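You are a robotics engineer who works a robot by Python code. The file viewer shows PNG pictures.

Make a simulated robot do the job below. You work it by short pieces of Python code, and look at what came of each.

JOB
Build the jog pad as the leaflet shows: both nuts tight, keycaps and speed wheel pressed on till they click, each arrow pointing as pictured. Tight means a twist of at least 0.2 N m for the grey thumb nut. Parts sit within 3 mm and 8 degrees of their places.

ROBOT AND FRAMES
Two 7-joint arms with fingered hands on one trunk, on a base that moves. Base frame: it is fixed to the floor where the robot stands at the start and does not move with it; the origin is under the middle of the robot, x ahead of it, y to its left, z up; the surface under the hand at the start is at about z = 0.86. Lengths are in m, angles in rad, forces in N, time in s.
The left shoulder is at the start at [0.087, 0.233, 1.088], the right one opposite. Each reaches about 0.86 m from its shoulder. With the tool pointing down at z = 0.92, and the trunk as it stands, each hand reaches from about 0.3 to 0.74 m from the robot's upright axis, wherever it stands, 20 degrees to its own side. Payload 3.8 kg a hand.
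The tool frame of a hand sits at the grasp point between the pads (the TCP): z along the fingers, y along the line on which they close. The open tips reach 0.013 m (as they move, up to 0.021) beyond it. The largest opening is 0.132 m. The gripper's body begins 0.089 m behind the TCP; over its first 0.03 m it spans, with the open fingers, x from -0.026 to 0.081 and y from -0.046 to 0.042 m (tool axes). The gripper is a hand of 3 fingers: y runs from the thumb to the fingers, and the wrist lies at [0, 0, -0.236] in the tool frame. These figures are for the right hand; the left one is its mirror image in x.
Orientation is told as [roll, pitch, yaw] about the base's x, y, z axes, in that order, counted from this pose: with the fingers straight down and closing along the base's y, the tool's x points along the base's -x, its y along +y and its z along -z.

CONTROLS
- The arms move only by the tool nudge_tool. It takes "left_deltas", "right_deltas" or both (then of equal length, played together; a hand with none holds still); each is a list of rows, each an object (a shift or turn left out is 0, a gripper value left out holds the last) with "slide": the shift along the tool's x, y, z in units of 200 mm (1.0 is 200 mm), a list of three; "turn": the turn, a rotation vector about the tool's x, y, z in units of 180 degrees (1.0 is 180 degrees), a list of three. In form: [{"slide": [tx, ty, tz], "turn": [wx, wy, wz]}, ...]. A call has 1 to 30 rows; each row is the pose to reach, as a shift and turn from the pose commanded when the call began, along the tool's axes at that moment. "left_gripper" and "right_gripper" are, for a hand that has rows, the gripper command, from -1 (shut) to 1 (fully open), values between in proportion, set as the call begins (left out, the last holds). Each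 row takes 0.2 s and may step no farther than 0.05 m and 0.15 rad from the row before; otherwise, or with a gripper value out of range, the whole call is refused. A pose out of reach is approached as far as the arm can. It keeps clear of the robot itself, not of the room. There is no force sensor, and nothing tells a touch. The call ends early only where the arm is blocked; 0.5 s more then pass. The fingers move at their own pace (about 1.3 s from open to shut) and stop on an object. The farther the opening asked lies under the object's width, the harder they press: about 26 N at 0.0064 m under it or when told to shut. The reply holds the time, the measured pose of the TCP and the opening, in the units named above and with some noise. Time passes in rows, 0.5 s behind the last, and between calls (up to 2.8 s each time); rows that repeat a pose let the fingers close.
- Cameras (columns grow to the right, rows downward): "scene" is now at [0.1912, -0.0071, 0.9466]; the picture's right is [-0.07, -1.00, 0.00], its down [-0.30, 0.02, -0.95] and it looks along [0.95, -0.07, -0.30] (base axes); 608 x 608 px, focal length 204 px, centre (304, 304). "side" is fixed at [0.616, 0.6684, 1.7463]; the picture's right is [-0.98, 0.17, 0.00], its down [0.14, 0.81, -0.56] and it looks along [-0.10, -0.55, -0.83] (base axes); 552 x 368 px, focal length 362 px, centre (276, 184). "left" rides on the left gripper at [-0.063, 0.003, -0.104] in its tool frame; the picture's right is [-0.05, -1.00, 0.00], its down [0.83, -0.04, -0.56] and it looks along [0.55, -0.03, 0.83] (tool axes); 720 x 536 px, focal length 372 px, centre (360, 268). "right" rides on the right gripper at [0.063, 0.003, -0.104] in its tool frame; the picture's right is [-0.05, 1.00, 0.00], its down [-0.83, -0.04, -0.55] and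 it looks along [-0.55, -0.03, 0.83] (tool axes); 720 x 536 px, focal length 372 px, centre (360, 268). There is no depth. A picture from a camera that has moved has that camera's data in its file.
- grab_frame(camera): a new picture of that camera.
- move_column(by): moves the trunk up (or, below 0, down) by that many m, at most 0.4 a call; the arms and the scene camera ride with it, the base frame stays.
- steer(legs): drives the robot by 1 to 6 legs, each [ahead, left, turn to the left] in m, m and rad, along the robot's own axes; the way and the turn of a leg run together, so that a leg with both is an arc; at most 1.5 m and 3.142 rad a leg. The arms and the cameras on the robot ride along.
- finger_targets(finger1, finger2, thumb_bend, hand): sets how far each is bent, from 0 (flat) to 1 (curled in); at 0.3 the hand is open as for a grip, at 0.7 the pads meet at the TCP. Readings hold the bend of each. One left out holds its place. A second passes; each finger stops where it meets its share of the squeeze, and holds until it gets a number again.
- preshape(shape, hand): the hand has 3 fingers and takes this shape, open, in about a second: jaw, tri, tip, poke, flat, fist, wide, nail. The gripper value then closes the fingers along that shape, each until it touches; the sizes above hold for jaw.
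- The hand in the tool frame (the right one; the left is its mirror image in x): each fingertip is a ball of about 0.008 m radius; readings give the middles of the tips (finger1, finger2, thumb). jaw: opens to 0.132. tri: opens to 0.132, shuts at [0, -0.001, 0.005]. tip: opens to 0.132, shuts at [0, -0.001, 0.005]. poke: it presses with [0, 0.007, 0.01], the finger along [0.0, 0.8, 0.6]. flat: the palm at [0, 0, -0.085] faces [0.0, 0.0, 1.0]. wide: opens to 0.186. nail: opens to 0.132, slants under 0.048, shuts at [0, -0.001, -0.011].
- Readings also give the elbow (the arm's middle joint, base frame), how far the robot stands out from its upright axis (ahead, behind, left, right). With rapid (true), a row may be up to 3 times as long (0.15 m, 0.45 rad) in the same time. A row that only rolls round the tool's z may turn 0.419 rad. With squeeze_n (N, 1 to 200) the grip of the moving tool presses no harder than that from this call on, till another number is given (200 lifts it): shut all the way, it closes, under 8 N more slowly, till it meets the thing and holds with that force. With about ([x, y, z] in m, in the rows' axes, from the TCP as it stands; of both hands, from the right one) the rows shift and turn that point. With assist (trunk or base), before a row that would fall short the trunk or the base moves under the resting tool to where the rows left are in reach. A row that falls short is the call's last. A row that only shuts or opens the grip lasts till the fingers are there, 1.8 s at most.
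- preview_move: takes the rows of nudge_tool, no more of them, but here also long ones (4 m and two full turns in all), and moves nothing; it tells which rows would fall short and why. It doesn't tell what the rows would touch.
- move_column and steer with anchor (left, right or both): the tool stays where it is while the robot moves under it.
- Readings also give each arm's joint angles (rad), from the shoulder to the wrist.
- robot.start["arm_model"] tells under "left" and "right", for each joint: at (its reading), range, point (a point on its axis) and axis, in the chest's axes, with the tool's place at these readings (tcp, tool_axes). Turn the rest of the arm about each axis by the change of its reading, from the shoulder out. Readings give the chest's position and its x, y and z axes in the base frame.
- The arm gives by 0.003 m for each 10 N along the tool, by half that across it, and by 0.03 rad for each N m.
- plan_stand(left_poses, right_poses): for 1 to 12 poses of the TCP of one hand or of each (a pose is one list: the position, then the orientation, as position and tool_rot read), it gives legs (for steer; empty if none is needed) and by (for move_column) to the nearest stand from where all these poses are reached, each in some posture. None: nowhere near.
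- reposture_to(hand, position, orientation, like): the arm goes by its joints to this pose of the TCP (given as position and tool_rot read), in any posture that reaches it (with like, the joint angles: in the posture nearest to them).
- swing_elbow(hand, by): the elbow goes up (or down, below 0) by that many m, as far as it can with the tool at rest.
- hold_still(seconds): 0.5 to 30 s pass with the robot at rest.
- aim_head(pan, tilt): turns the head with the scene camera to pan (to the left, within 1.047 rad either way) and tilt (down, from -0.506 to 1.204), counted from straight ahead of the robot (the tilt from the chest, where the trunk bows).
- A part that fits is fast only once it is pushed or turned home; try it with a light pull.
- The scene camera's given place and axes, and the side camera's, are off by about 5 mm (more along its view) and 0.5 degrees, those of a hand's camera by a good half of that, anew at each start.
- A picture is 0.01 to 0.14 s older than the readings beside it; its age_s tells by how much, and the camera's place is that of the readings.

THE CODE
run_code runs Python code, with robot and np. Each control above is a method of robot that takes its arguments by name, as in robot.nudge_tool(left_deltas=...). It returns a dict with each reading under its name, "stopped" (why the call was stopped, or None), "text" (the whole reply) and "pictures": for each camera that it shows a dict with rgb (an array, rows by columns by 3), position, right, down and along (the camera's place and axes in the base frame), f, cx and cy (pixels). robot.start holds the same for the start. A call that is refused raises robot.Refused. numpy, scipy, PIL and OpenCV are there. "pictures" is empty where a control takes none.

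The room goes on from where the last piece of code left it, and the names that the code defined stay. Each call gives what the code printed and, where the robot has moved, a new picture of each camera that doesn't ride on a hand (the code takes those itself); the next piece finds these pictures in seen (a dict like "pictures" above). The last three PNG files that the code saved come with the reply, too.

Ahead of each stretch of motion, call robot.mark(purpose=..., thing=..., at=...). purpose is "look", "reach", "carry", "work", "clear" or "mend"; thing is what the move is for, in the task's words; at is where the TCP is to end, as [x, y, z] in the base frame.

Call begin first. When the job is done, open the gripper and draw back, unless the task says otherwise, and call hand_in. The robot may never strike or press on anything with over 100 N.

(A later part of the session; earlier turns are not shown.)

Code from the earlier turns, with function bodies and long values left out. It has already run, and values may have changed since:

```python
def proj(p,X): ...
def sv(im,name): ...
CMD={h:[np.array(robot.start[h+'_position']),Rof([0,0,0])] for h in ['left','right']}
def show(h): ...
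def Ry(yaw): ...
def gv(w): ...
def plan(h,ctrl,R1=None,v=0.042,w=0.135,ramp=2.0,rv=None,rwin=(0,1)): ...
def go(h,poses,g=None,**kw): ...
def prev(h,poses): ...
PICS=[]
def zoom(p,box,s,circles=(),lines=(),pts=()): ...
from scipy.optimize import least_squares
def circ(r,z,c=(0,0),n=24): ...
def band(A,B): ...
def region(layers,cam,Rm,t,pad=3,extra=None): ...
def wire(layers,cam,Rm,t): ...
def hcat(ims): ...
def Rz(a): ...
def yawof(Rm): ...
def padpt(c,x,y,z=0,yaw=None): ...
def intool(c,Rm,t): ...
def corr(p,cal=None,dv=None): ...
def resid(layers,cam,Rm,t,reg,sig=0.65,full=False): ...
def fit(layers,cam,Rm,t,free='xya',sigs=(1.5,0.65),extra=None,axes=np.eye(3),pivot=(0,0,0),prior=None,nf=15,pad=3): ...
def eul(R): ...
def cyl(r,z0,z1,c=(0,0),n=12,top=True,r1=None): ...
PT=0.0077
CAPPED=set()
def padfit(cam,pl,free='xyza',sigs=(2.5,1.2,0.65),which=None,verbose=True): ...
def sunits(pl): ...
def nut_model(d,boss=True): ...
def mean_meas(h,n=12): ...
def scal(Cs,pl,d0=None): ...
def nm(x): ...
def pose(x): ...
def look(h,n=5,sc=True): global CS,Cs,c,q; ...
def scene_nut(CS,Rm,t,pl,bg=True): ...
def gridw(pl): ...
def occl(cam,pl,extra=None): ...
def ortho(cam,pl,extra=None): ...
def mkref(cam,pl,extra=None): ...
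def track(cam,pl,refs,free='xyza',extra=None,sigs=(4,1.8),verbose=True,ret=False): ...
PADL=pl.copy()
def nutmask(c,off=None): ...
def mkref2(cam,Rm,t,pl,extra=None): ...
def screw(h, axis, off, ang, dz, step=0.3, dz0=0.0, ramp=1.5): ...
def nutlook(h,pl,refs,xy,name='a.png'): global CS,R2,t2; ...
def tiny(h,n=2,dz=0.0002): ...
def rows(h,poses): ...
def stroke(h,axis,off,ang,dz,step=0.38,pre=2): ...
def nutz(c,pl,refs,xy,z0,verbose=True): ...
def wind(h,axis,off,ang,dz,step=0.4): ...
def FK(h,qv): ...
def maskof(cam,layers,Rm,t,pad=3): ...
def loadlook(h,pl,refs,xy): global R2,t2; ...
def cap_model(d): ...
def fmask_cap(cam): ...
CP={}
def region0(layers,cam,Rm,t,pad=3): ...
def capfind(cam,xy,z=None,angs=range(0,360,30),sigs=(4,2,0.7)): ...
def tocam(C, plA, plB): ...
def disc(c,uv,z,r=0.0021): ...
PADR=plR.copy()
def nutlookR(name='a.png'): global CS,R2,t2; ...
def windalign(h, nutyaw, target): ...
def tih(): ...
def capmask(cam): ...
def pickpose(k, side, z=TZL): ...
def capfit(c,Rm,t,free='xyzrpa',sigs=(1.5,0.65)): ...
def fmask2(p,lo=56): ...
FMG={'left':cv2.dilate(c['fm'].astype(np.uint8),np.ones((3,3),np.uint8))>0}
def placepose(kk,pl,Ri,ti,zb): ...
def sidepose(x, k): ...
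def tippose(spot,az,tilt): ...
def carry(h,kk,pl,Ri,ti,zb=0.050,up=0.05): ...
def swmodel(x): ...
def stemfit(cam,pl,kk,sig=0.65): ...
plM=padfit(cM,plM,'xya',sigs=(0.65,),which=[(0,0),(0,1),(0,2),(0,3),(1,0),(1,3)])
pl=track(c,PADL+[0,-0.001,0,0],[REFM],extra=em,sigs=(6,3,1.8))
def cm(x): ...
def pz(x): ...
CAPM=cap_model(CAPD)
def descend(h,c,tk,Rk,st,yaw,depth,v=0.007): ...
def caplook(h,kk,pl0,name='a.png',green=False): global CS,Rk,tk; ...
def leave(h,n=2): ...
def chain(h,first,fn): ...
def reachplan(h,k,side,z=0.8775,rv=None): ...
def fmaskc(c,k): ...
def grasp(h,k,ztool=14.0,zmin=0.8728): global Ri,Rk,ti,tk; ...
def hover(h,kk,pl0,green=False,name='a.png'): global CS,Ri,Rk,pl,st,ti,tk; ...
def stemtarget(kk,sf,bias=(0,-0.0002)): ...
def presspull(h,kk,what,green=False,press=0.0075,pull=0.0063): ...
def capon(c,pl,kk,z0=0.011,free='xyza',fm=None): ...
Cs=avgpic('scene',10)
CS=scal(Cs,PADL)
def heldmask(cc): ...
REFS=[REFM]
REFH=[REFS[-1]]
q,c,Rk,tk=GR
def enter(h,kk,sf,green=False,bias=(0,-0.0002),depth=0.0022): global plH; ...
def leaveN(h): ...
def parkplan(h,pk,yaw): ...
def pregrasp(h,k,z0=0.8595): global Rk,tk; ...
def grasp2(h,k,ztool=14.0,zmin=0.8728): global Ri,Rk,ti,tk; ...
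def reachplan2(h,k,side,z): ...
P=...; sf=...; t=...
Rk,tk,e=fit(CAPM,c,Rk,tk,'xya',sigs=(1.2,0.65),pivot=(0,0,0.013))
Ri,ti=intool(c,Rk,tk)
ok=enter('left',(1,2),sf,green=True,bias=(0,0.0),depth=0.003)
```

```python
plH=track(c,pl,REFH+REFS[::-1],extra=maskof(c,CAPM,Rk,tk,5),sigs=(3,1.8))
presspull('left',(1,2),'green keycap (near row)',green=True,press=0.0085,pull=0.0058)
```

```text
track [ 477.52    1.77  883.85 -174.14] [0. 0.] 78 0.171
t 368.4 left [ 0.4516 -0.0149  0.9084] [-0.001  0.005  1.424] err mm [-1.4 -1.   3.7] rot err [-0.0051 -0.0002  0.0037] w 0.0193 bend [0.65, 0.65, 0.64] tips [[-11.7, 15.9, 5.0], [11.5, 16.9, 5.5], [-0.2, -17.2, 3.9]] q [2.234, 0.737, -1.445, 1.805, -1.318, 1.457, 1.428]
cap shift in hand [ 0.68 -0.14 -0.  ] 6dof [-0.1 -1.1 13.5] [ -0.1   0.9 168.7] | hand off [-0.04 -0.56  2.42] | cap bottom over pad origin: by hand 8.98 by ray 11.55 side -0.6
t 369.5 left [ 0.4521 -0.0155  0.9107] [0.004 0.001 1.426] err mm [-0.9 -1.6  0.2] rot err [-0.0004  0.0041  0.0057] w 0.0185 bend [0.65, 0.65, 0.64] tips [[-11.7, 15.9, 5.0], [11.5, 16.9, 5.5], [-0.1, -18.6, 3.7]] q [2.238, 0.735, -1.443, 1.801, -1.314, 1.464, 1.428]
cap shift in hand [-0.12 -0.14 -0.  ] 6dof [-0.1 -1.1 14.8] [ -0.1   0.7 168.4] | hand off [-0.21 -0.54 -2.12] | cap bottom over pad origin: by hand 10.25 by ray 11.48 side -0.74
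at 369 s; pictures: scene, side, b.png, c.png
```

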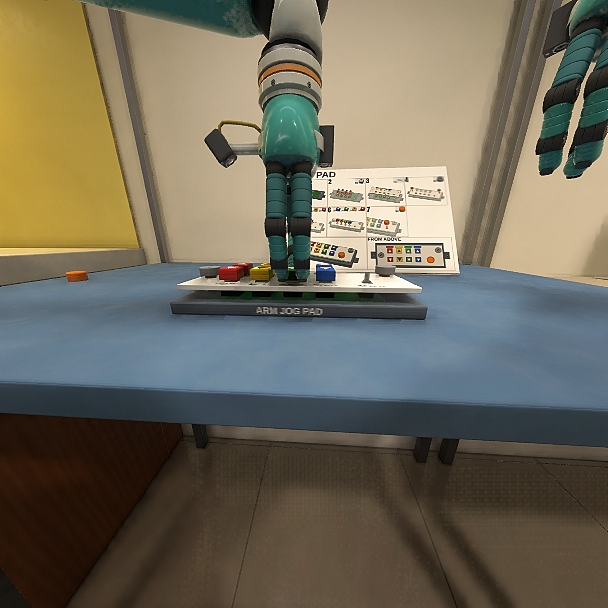

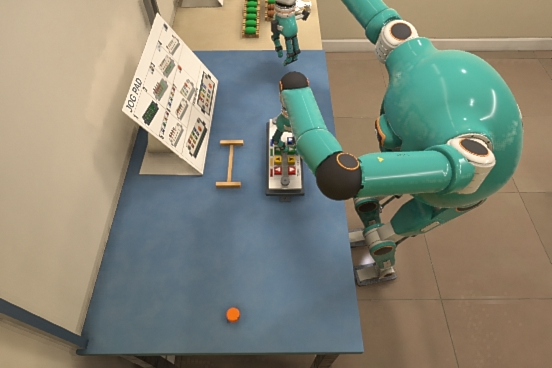

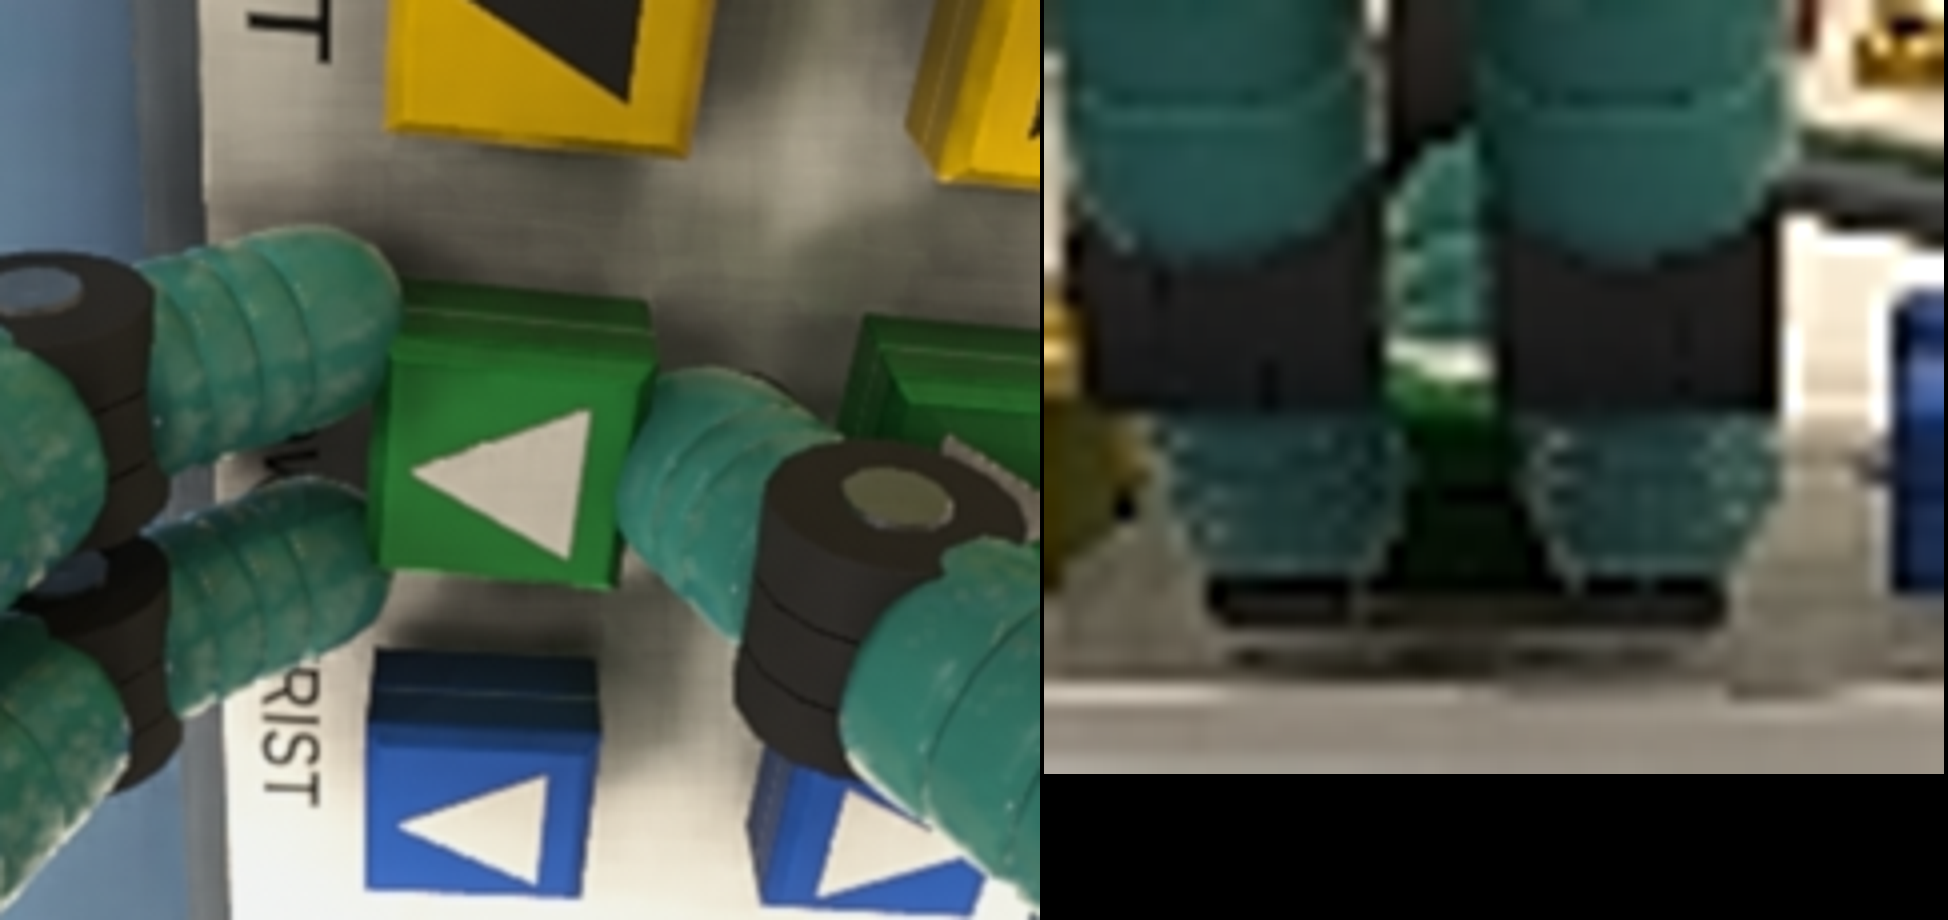

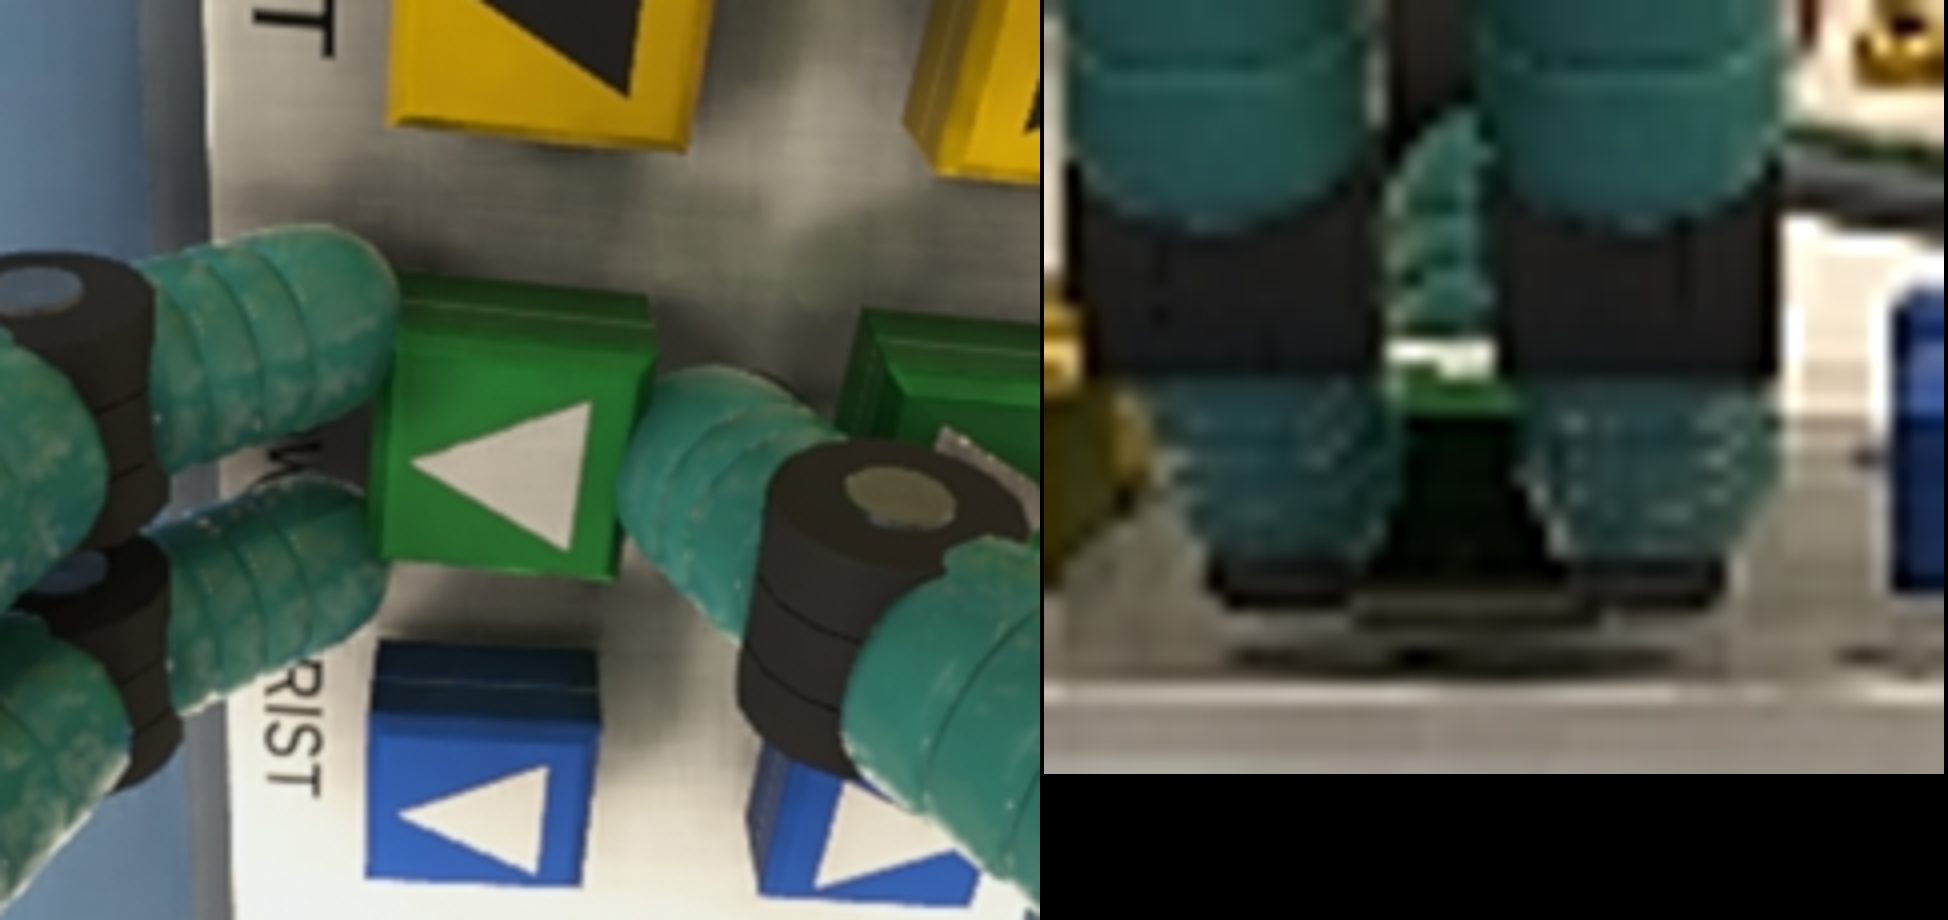

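```python
CAPPED.add((1,2))
for p_ in PICS[147:]: print(p_['id'],p_['hand'],(p_['cmd'][0]*1000).round(1),end=' | ')
c143=corr(PICS[143]); c144=corr(PICS[144])
rp=[p_ for p_ in PICS if p_['hand']=='right' and abs(p_['cmd'][0][1]+0.051)<0.003]
print([p_['id'] for p_ in rp])
sv(hcat([zoom(c143,(515,135,670,275),6),zoom(c144,(520,135,675,275),6)]),'a.png')
ims=[]
for p_ in rp[:3]:
    cc=corr(p_); uv=proj(cc,padpt(PADR[:3],-0.02,-0.106,0.012,PADR[3])); uv=np.round(uv).astype(int)
    z=zoom(cc,(uv[0]-32,uv[1]-32,uv[0]+32,uv[1]+32),10); ims.append((255*(z/255.)**0.6).astype(np.uint8))
sv(hcat(ims),'b.png')
```

```text
147 left [485.8 -57.9 905.3] | 148 left [485.8 -57.9 911.1] | 149 left [530.5 481.3 877.5] | 150 right [ 517.3 -256.6  881.5] | 151 right [ 518.9 -257.8  874.5] | 152 right [447.3 -51.1 950.8] | 153 right [447.6 -51.  915.2] | 154 right [447.6 -51.  907.7] | 155 right [447.6 -51.  913.5] | 156 left [530.5 481.3 877.5] | 157 left [531.8 482.5 874. ] | 158 left [466.6  61.9 947.2] | 159 left [466.7  60.6 912.9] | 160 left [466.7  60.6 905.4] | 161 left [466.7  60.6 911.2] | 162 left [525.  414.2 889. ] | 163 left [526.1 415.  873.7] | 164 left [459.1  24.3 947.7] | 165 left [459.7  23.3 912.3] | 166 left [459.7  23.3 904.8] | 167 left [459.7  23.3 910.6] | 168 left [571. 172. 889.] | 169 left [570.8 171.5 872.1] | 170 left [453.2 -13.3 948.1] | 171 left [453.  -13.9 913.2] | 172 left [453.  -13.9 904.7] | 173 left [453.  -13.9 910.5] | [18, 19, 152, 153, 154, 155]
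at 369 s; pictures: a.png, b.png
```

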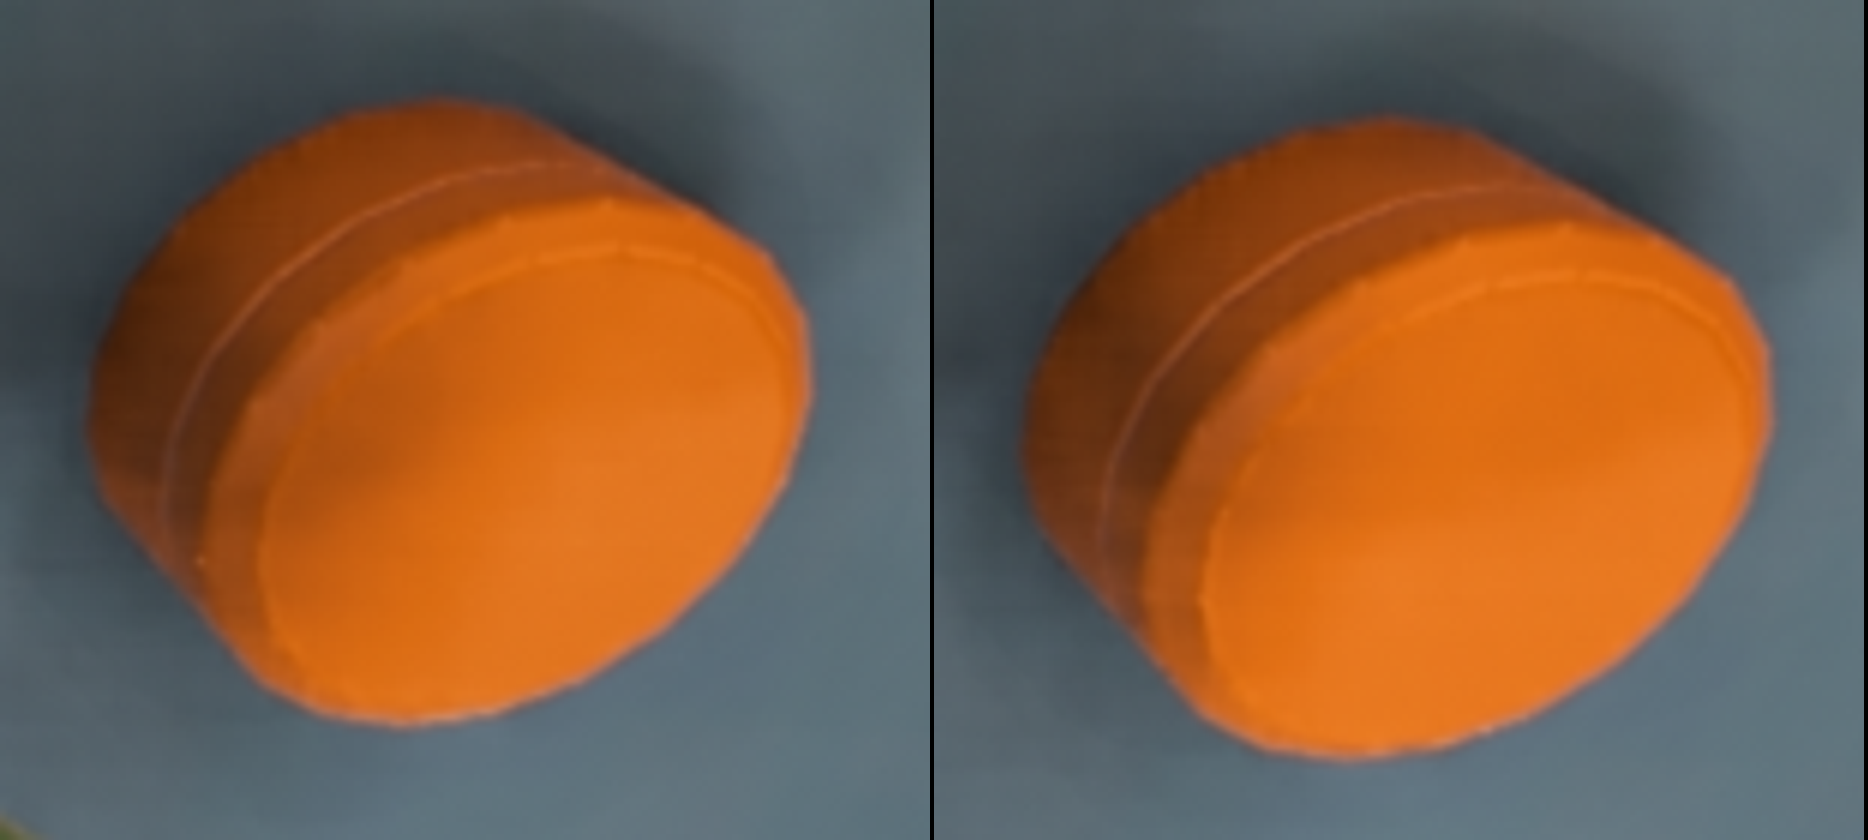

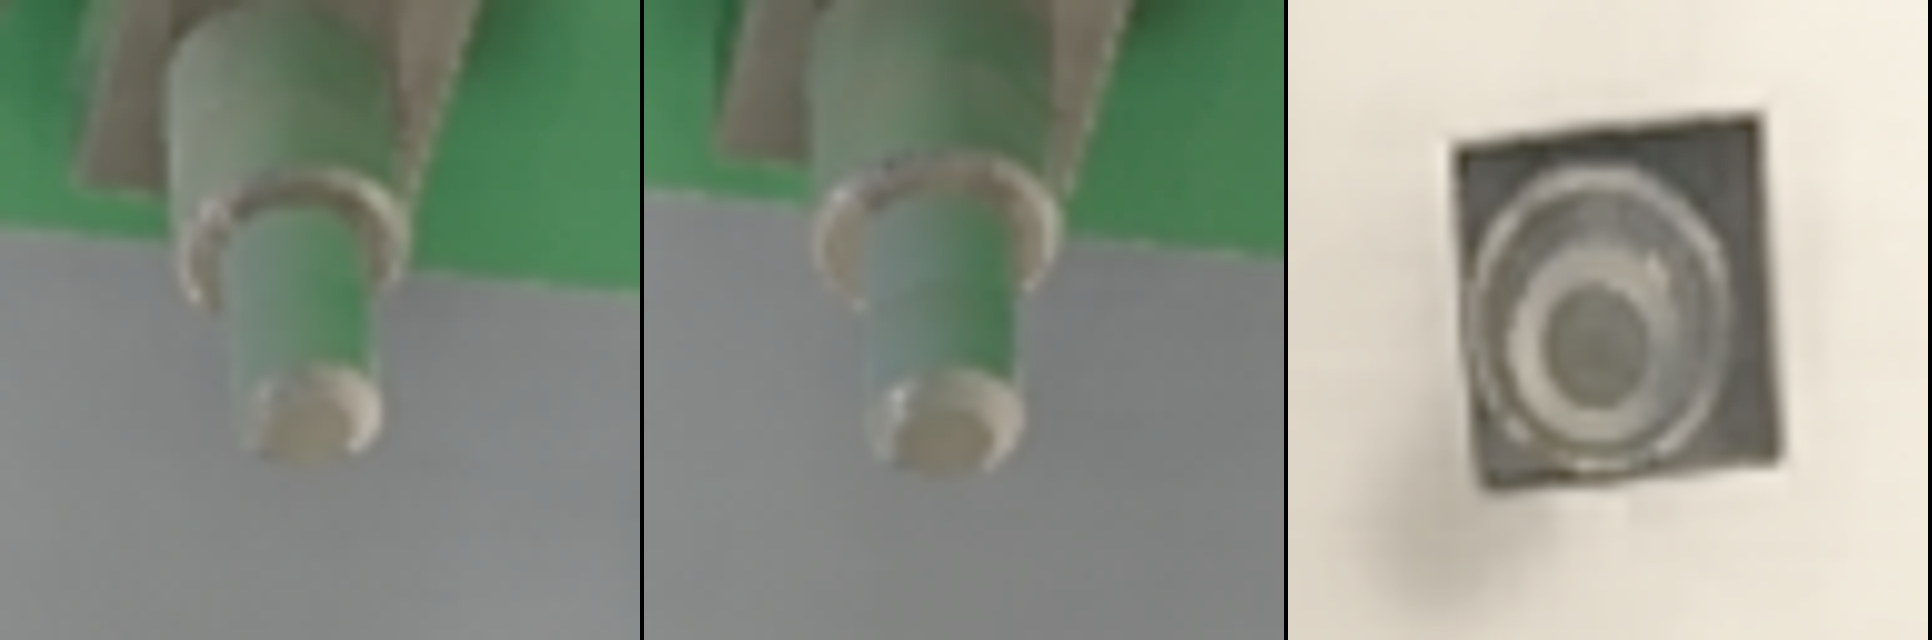

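```python
def wheel_model(d,n=20):
    R_,z1,rt,z2=np.array(d)*1e-3
    return [band(circ(R_,0,n=n),circ(R_,z1,n=n))+band(circ(R_,z1,n=n),circ(rt,z2,n=n))+[circ(rt,z2,n=n)]]
def wfit(cams,x0,zs,sigs=(4,2,0.8)):
    x0=np.array(x0,float)
    for sig in sigs:
        regs=[region(wheel_model(x0[2:]),cc,np.eye(3),np.r_[x0[:2]*1e-3,z],pad=int(3+2*sig)) for cc,z in zip(cams,zs)]
        s=least_squares(lambda x:np.concatenate([resid(wheel_model(x[2:]),cc,np.eye(3),np.r_[x[:2]*1e-3,z],r,sig) for cc,z,r in zip(cams,zs,regs)]),x0,loss='soft_l1',f_scale=15,max_nfev=25,x_scale=0.5); x0=s.x
        print(x0.round(2),np.sqrt(np.mean(s.fun**2)).round(2))
    return x0
for cc in (c143,c144): cc['fm']=fmask2(cc)
xw=wfit([c143],[683,421,16,12,14,14],[0.8589])
xw2=wfit([c144],xw,[0.8585],sigs=(2,0.8))
WM=wheel_model(xw[2:])
sv(hcat([zoom(c143,(515,135,670,275),6,lines=wire(WM,c143,np.eye(3),np.r_[xw[:2]*1e-3,0.8589])),zoom(c144,(520,135,675,275),6,lines=wire(wheel_model(xw2[2:]),c144,np.eye(3),np.r_[xw2[:2]*1e-3,0.8585]))]),'a.png')
# encoder from several views in the REFS frame
EV=[]
for i in (122,130,152,158,164,170):
    cc=corr(PICS[i]); p1=track(cc,plM if PICS[i]['hand']=='left' else PADR,REFS[::-1],extra=heldmask(cc),sigs=(6,3,1.8),verbose=False); cc['fm']=fmask2(cc); EV.append((cc,p1))
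def shaft(d):
    x,y,z1,z2=np.array(d)*1e-3
    return [cyl(0.005,PT,z1,(x,y),12),band(circ(0.003,z1,(x,y),12),circ(0.003,z2-0.001,(x,y),12))+cyl(0.003,z2-0.001,z2,(x,y),12,r1=0.002)]
ims=[]
for cc,p1 in EV:
    uv=np.round(proj(cc,padpt(p1[:3],-0.02,-0.107,0.014,p1[3]))).astype(int)
    ims.append(zoom(cc,(uv[0]-16,uv[1]-24,uv[0]+16,uv[1]+24),10,lines=wire(shaft([-20,-107,11,21]),cc,Rz(p1[3]),p1[:3])))
sv(hcat(ims),'b.png')
```

```text
[683.58 421.68  16.05  14.    15.37  13.67] 6.86
[683.7  421.9   15.86  14.45  15.37  14.47] 5.13
[683.4  422.39  15.26  16.07  14.65  15.95] 5.16
[682.82 423.57  14.98  16.14  12.98  18.15] 5.26
[682.91 423.44  15.09  16.    13.05  17.73] 5.02
at 369 s; pictures: a.png, b.png
```

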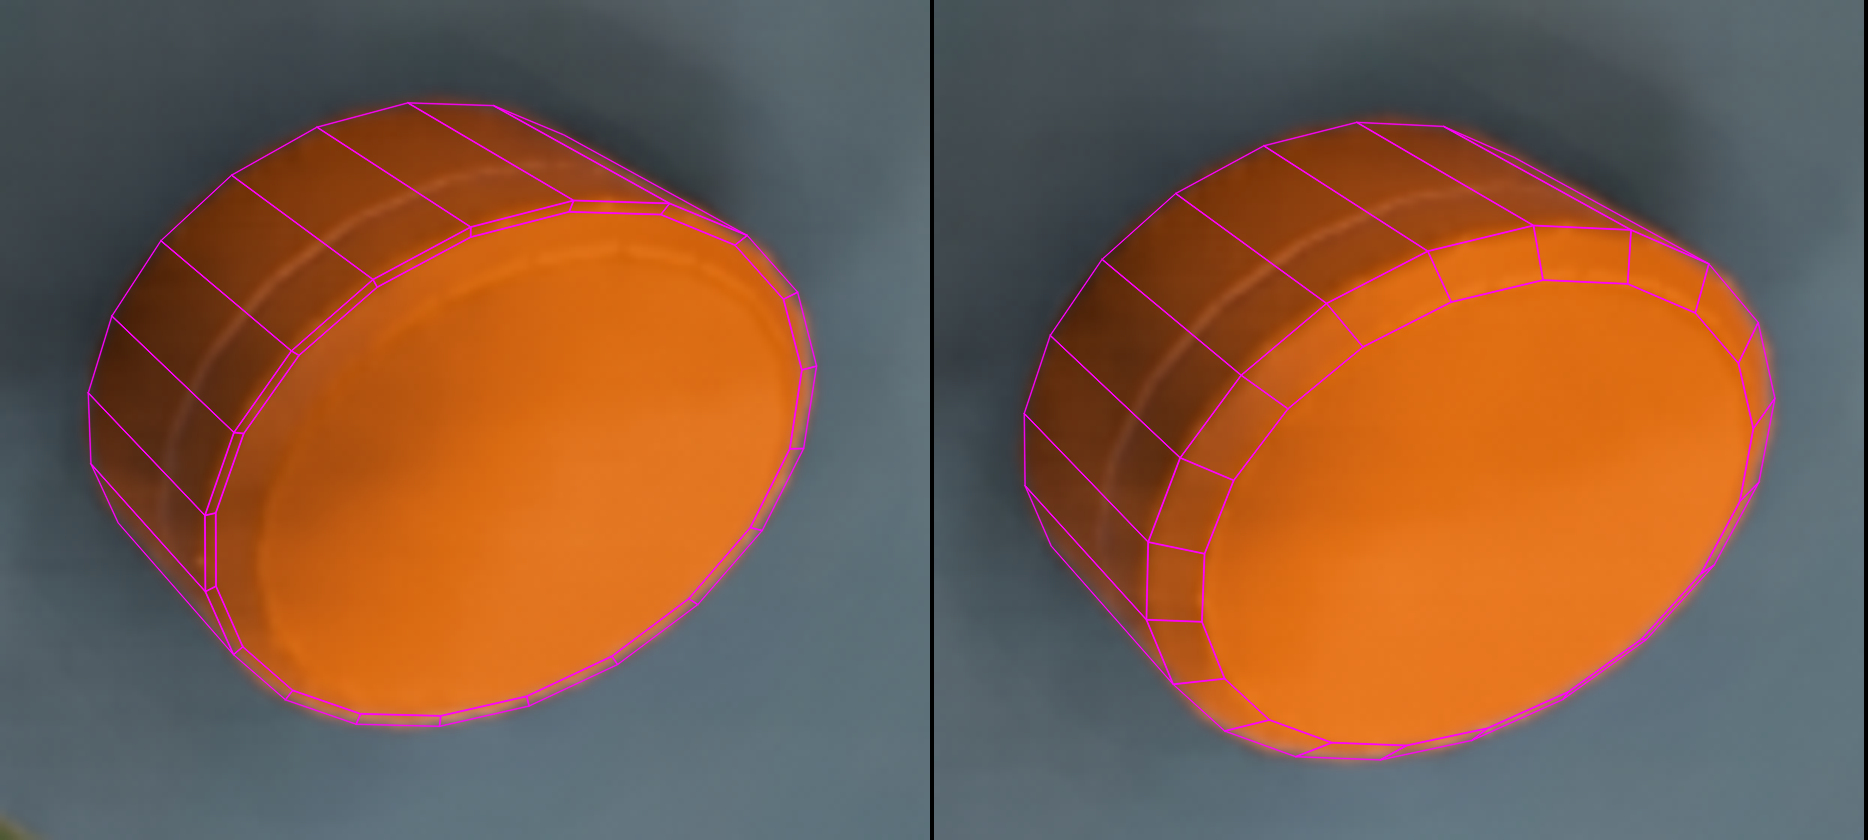

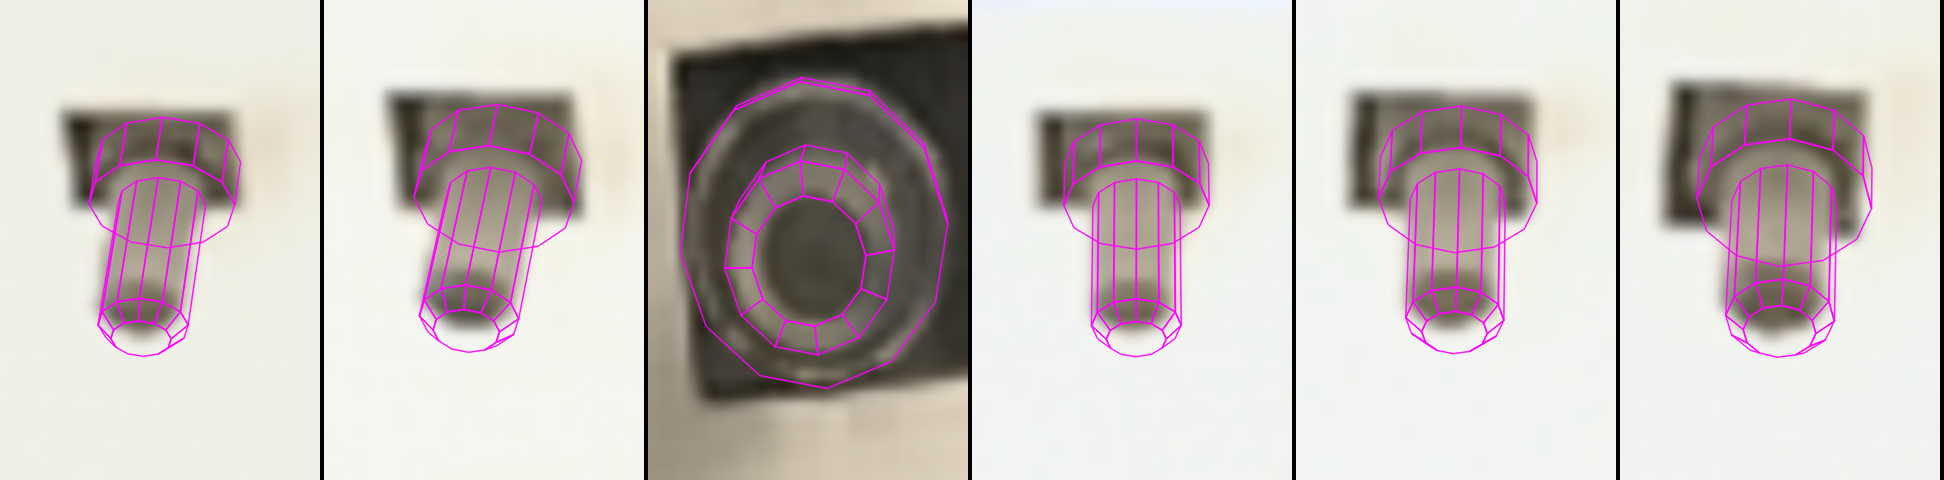

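```python
WM=wheel_model([15.05,16,13.05,17.8])
x0=np.array([-20.3,-107.1,11,20.0])
for sig in (1.2,0.7):
    regs=[region(shaft(x0),cc,Rz(p1[3]),p1[:3]) for cc,p1 in EV]
    s=least_squares(lambda x:np.concatenate([resid(shaft(x),cc,Rz(p1[3]),p1[:3],r,sig) for (cc,p1),r in zip(EV,regs)]+[(x-[-20.3,-107.1,11,20.0])*10]),x0,loss='soft_l1',f_scale=15,max_nfev=20,x_scale=0.5); x0=s.x
print('shaft',x0.round(2)); SH=x0.copy()
CP['w']=np.array([0.683,0.4232,np.radians(-10)])
P=chain('left',leaveN('left'),lambda:reachplan('left','w',90,z=0.903))
for p_,R_ in P: print((p_*1000).round(1),round((yawof(R_)+360)%360-180,1))
t=prev('left',P); print(t[:100])
if 'every row is in reach' in t:
    robot.mark(purpose='reach',thing='speed wheel',at=[0.683,0.423,0.874])
    go('left',P,g=gv(0.0255)); show('left')
    look('left'); c['fm']=fmask2(c)
    Rk,tk,e=fit(WM,c,np.eye(3),np.r_[CP['w'][:2],0.859],'xy',sigs=(4,2,0.8)); print(tk,e)
    Rk,tk,e=fit(WM,c,Rk,tk,'xyz',sigs=(1.2,0.65)); print(tk,e,intool(c,Rk,tk)[1]*1000)
    sv(zoom(c,(240,110,480,310),4,lines=wire(WM,c,Rk,tk)),'a.png')
```

```text
shaft [ -20.29 -106.86    9.89   19.52]
[452.6 -13.8 909.7] 81.4
[452.4 -13.8 909.3] 81.4
[452.4 -13.7 917.1] 81.4
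[456.2  -6.6 938.2] 81.4
[471.5  22.5 953.1] 81.3
[489.1  55.8 959.9] 81.2
[506.9  89.5 963.8] 81.0
[524.7 123.3 966.4] 80.9
[542.6 157.2 968. ] 80.8
[560.5 191.  968.9] 80.7
[578.3 224.9 969.1] 80.6
[596.2 258.8 968.6] 80.4
[614.1 292.7 967.2] 80.3
[631.9 326.5 964.6] 80.2
[649.7 360.1 960.2] 80.1
[667.2 393.2 952. ] 80.0
[681.1 419.6 932.7] 80.0
[683.  423.2 910.5] 80.0
[683.  423.2 903. ] 80.0
every row is in reach
left fingertips at the last pose, as now bent (base frame): [[0.667, 0.438, 0.
t 374.2 left [0.6804 0.4233 0.9037] [0.    0.    1.397] err mm [-2.6  0.1  0.7] rot err [0.     0.     0.0007] w 0.0261 bend [0.62, 0.62, 0.62] tips [[-11.6, 21.7, 4.5], [12.2, 20.7, 5.3], [-0.3, -22.3, 4.0]] q [1.976, 1.161, -1.454, 0.784, -1.381, 1.595, -0.072]
[0.6825 0.4212 0.859 ] 5.825419365536295
[0.6826 0.4216 0.8601] 5.944507942283861 [ 1.6264  0.1656 42.9164]
at 374 s; pictures: scene, side, a.png
```

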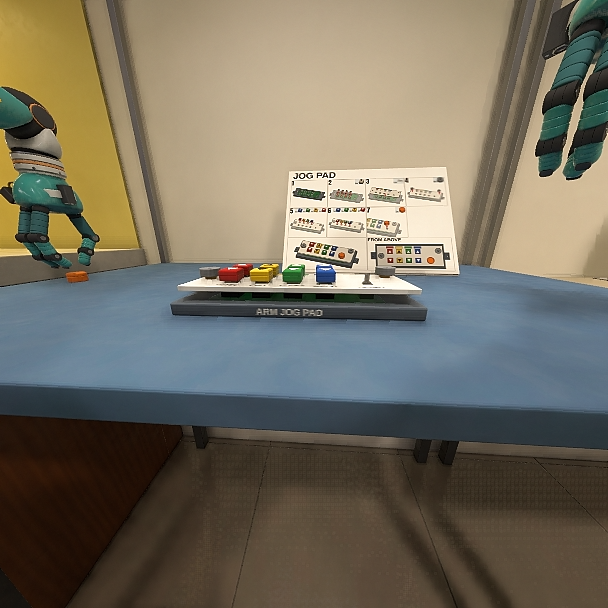

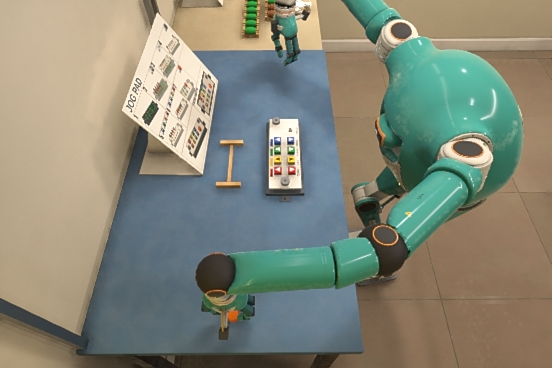

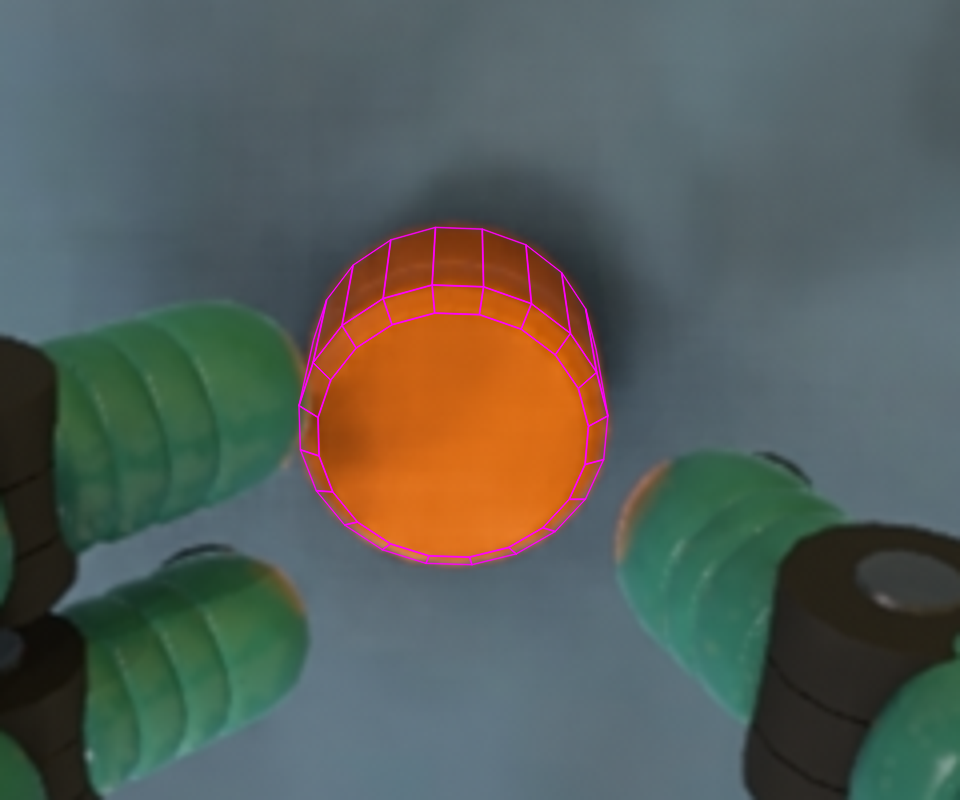

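```python
WM=wheel_model([15.13,16,13.1,17.8])
Rk,tk,e=fit(WM,c,Rk,np.r_[tk[:2],0.8591],'xy',sigs=(1.2,0.65)); ti_=intool(c,Rk,tk)[1]; print(ti_*1000)
p,R=CMD['left']; d=R@np.array([ti_[0],ti_[1]-0.0007,0]); dz=p[2]-0.8734
robot.mark(purpose='reach',thing='speed wheel',at=(p+d-[0,0,dz]).tolist())
go('left',[(p+d*f-[0,0,dz*g],R) for f,g in ((0.6,0.08),(1,0.3),(1,0.58),(1,0.83),(1,1))],g=gv(0.040)); show('left')
p,R=CMD['left']; go('left',[(p+np.array([0,0,-0.0001])*i,R) for i in (1,2,3)],g=gv(0.021),squeeze_n=8); show('left')
look('left'); c['fm']=fmask2(c)
Rk,tk,e=fit(WM,c,Rk,tk,'xy',sigs=(3,1.2)); Rk,tk,e=fit(WM,c,Rk,tk,'xyz',sigs=(0.65,)); print(tk,e,intool(c,Rk,tk)[1]*1000)
R6,t6,e=fit(WM,c,Rk,tk,'xyzrp',sigs=(0.65,),pivot=(0,0,0.016)); print(t6,eul(R6),e,intool(c,R6,t6)[1]*1000)
Ri,ti=intool(c,Rk,tk)
uv=np.round(proj(CS,tk)).astype(int)
sv(hcat([zoom(c,(240,150,480,350),4,lines=wire(WM,c,Rk,tk)),zoom(CS,(max(0,uv[0]-45),uv[1]-45,uv[0]+35,uv[1]+20),12)]),'a.png')
```

```text
[ 2.084   0.1505 43.9   ]
t 375.7 left [0.6819 0.4207 0.8745] [0.    0.002 1.397] err mm [-1.3 -0.4  1.1] rot err [-0.002   0.0003  0.0007] w 0.0396 bend [0.58, 0.58, 0.58] tips [[-11.7, 28.4, 5.2], [11.8, 27.8, 4.3], [0.2, -28.8, 4.5]] q [1.923, 1.155, -1.452, 0.81, -1.379, 1.541, -0.054]
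t 377.2 left [0.6815 0.4206 0.874 ] [0.    0.    1.397] err mm [-1.7 -0.5  0.9] rot err [0.     0.     0.0007] w 0.0246 bend [0.63, 0.64, 0.63] tips [[-12.0, 19.7, 5.3], [12.1, 17.4, 5.0], [0.0, -19.2, 3.1]] q [1.923, 1.157, -1.452, 0.812, -1.379, 1.539, -0.052]
[0.6816 0.4224 0.8599] 5.439444235494606 [-1.0512  1.7728 13.2289]
[0.6822 0.4222 0.8597] [-0.5 -2.1  0. ] 5.209648344783584 [-0.9363  1.1846 13.3745]
at 377 s; pictures: scene, side, a.png
```

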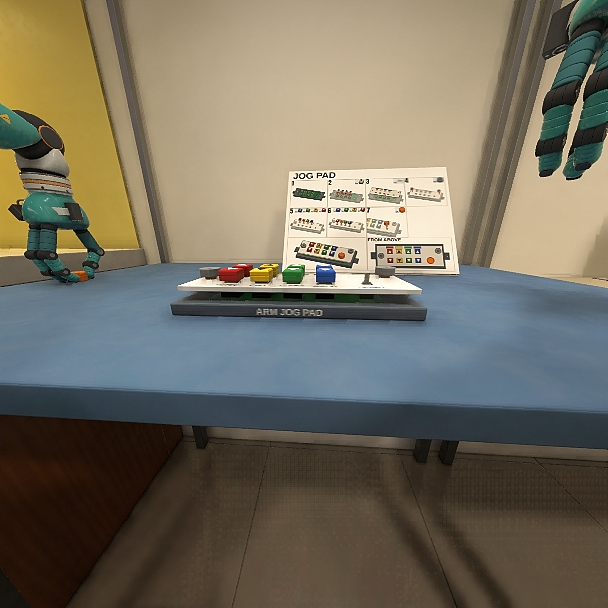

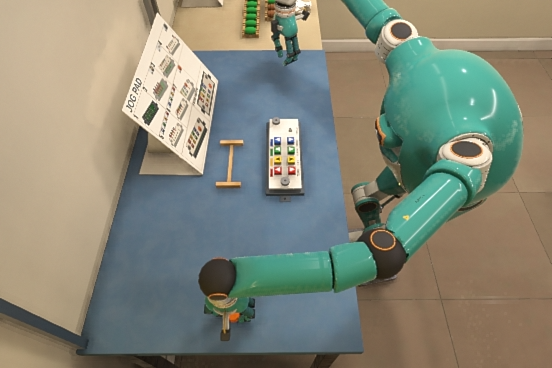

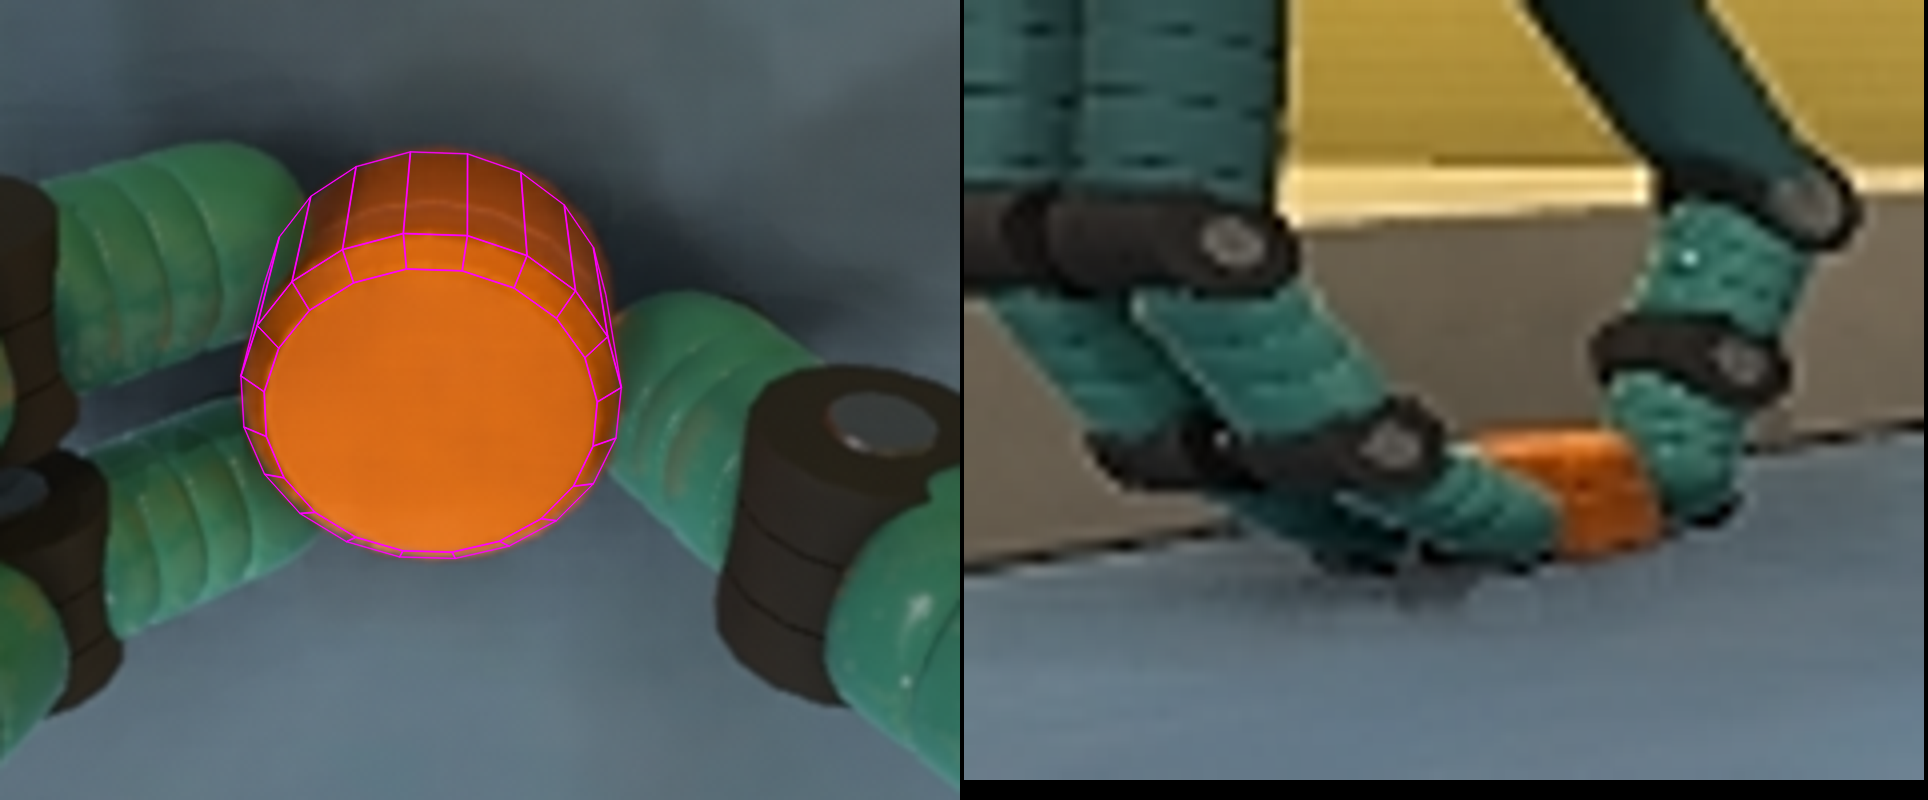

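```python
R1=Ry(PADL[3]+np.pi/2); ti=np.array([-0.0008,0.0012,0.0138])
tgt=padpt(PADL[:3],SH[0]*1e-3,SH[1]*1e-3,0.0195+0.044,PADL[3])+[0.0005,0.0008,0]-R1@ti
p=CMD['left'][0]; d=(tgt-p)*[1,1,0]
P=plan('left',[p+[0,0,0.06],np.r_[(p+d*0.2)[:2],tgt[2]+0.012],tgt-d*0.25+[0,0,0.008],tgt],R1,v=0.036,w=0.135,ramp=2.5,rwin=(0.03,0.97))
for p_,R_ in P: print((p_*1000).round(1),end=' ')
t=prev('left',P); print(t[:100])
if 'every row is in reach' in t:
    robot.mark(purpose='carry',thing='speed wheel',at=(tgt-[0,0,0.046]).tolist())
    go('left',P); show('left')
    look('left',8); c['fm']=fmask2(c)
    Rk,tk,e=fit(WM,c,np.eye(3),c['tcp']+c['R']@ti,'xy',sigs=(3,1.2)); Rk,tk,e=fit(WM,c,Rk,tk,'xyz',sigs=(0.65,)); print(tk,e,intool(c,Rk,tk)[1]*1000)
    R6,t6,e=fit(WM,c,Rk,tk,'xyzrp',sigs=(0.65,0.65),pivot=(0,0,0.016)); print(t6,eul(R6),e,intool(c,R6,t6)[1]*1000)
    pl=track(c,plM,REFS[::-1],extra=maskof(c,WM,R6,t6,5),sigs=(6,3,1.8))
    CS=tocam(scal(Cs,PADL),PADL,pl); CS['fm']=fmask2(CS,60)
    st=padpt(pl[:3],SH[0]*1e-3,SH[1]*1e-3,0.0195,pl[3]); print('shaft-wheel',(st-t6)*1000)
    uv=np.round(proj(CS,st)).astype(int)
    sv(hcat([zoom(c,(280,150,430,305),6,lines=wire(WM,c,R6,t6)+wire(shaft(SH),c,Rz(pl[3]),pl[:3])),zoom(CS,(uv[0]-30,uv[1]-56,uv[0]+30,uv[1]+12),14,lines=wire(WM,CS,R6,t6)+wire(shaft(SH),CS,Rz(pl[3]),pl[:3]))]),'a.png')
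    sv(hcat([zoom(c,(280,150,430,305),6),zoom(CS,(uv[0]-30,uv[1]-56,uv[0]+30,uv[1]+12),14)]),'b.png')
    sv(c['rgb'],'c.png')
```

```text
[682.9 420.5 880.1] [679.2 412.5 898.9] [668.2 389.  918.9] [654.7 360.  932.2] [640.6 329.8 941.4] [626.2 299.  948.1] [611.7 267.9 953.1] [597.1 236.7 957. ] [582.5 205.4 960. ] [567.9 174.1 962.2] [553.3 142.7 963.8] [538.6 111.3 964.9] [524.   79.9 965.5] [509.3  48.5 965.7] [494.7  17.1 965.5] [480.  -14.3 964.9] [465.4 -45.7 964. ] [451.5 -75.4 962.8] [442.8 -94.1 961.8] [ 439.9 -100.2  961.4] every row is in reach
left fingertips at the last pose, as now bent (base frame): [[0.422, -0.086, 0
t 381.7 left [ 0.4396 -0.1006  0.9627] [-0.001  0.007  1.397] err mm [-0.3 -0.4  1.3] rot err [-0.0071  0.0002  0.0006] w 0.0245 bend [0.63, 0.64, 0.63] tips [[-12.0, 19.7, 5.3], [12.1, 17.4, 5.0], [0.0, -19.2, 3.1]] q [2.368, 0.499, -1.395, 1.534, -1.223, 1.541, 1.41]
[ 0.439  -0.0989  0.9487] 10.395728080349656 [-1.1546  1.0938 12.6919]
[ 0.4392 -0.099   0.9487] [-0.9 -1.4  0. ] 11.131703081878946 [-1.0639  0.8546 12.7472]
track [ 477.02    3.31  884.1  -165.86] [0. 0.] 32 0.152
scene [ 5.2  1.6 -3.7 -1.8  5.8 -8.9] 23.9
shaft-wheel [  0.1244   0.3174 -45.0499]
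at 382 s; pictures: scene, side, a.png, b.png, c.png
```

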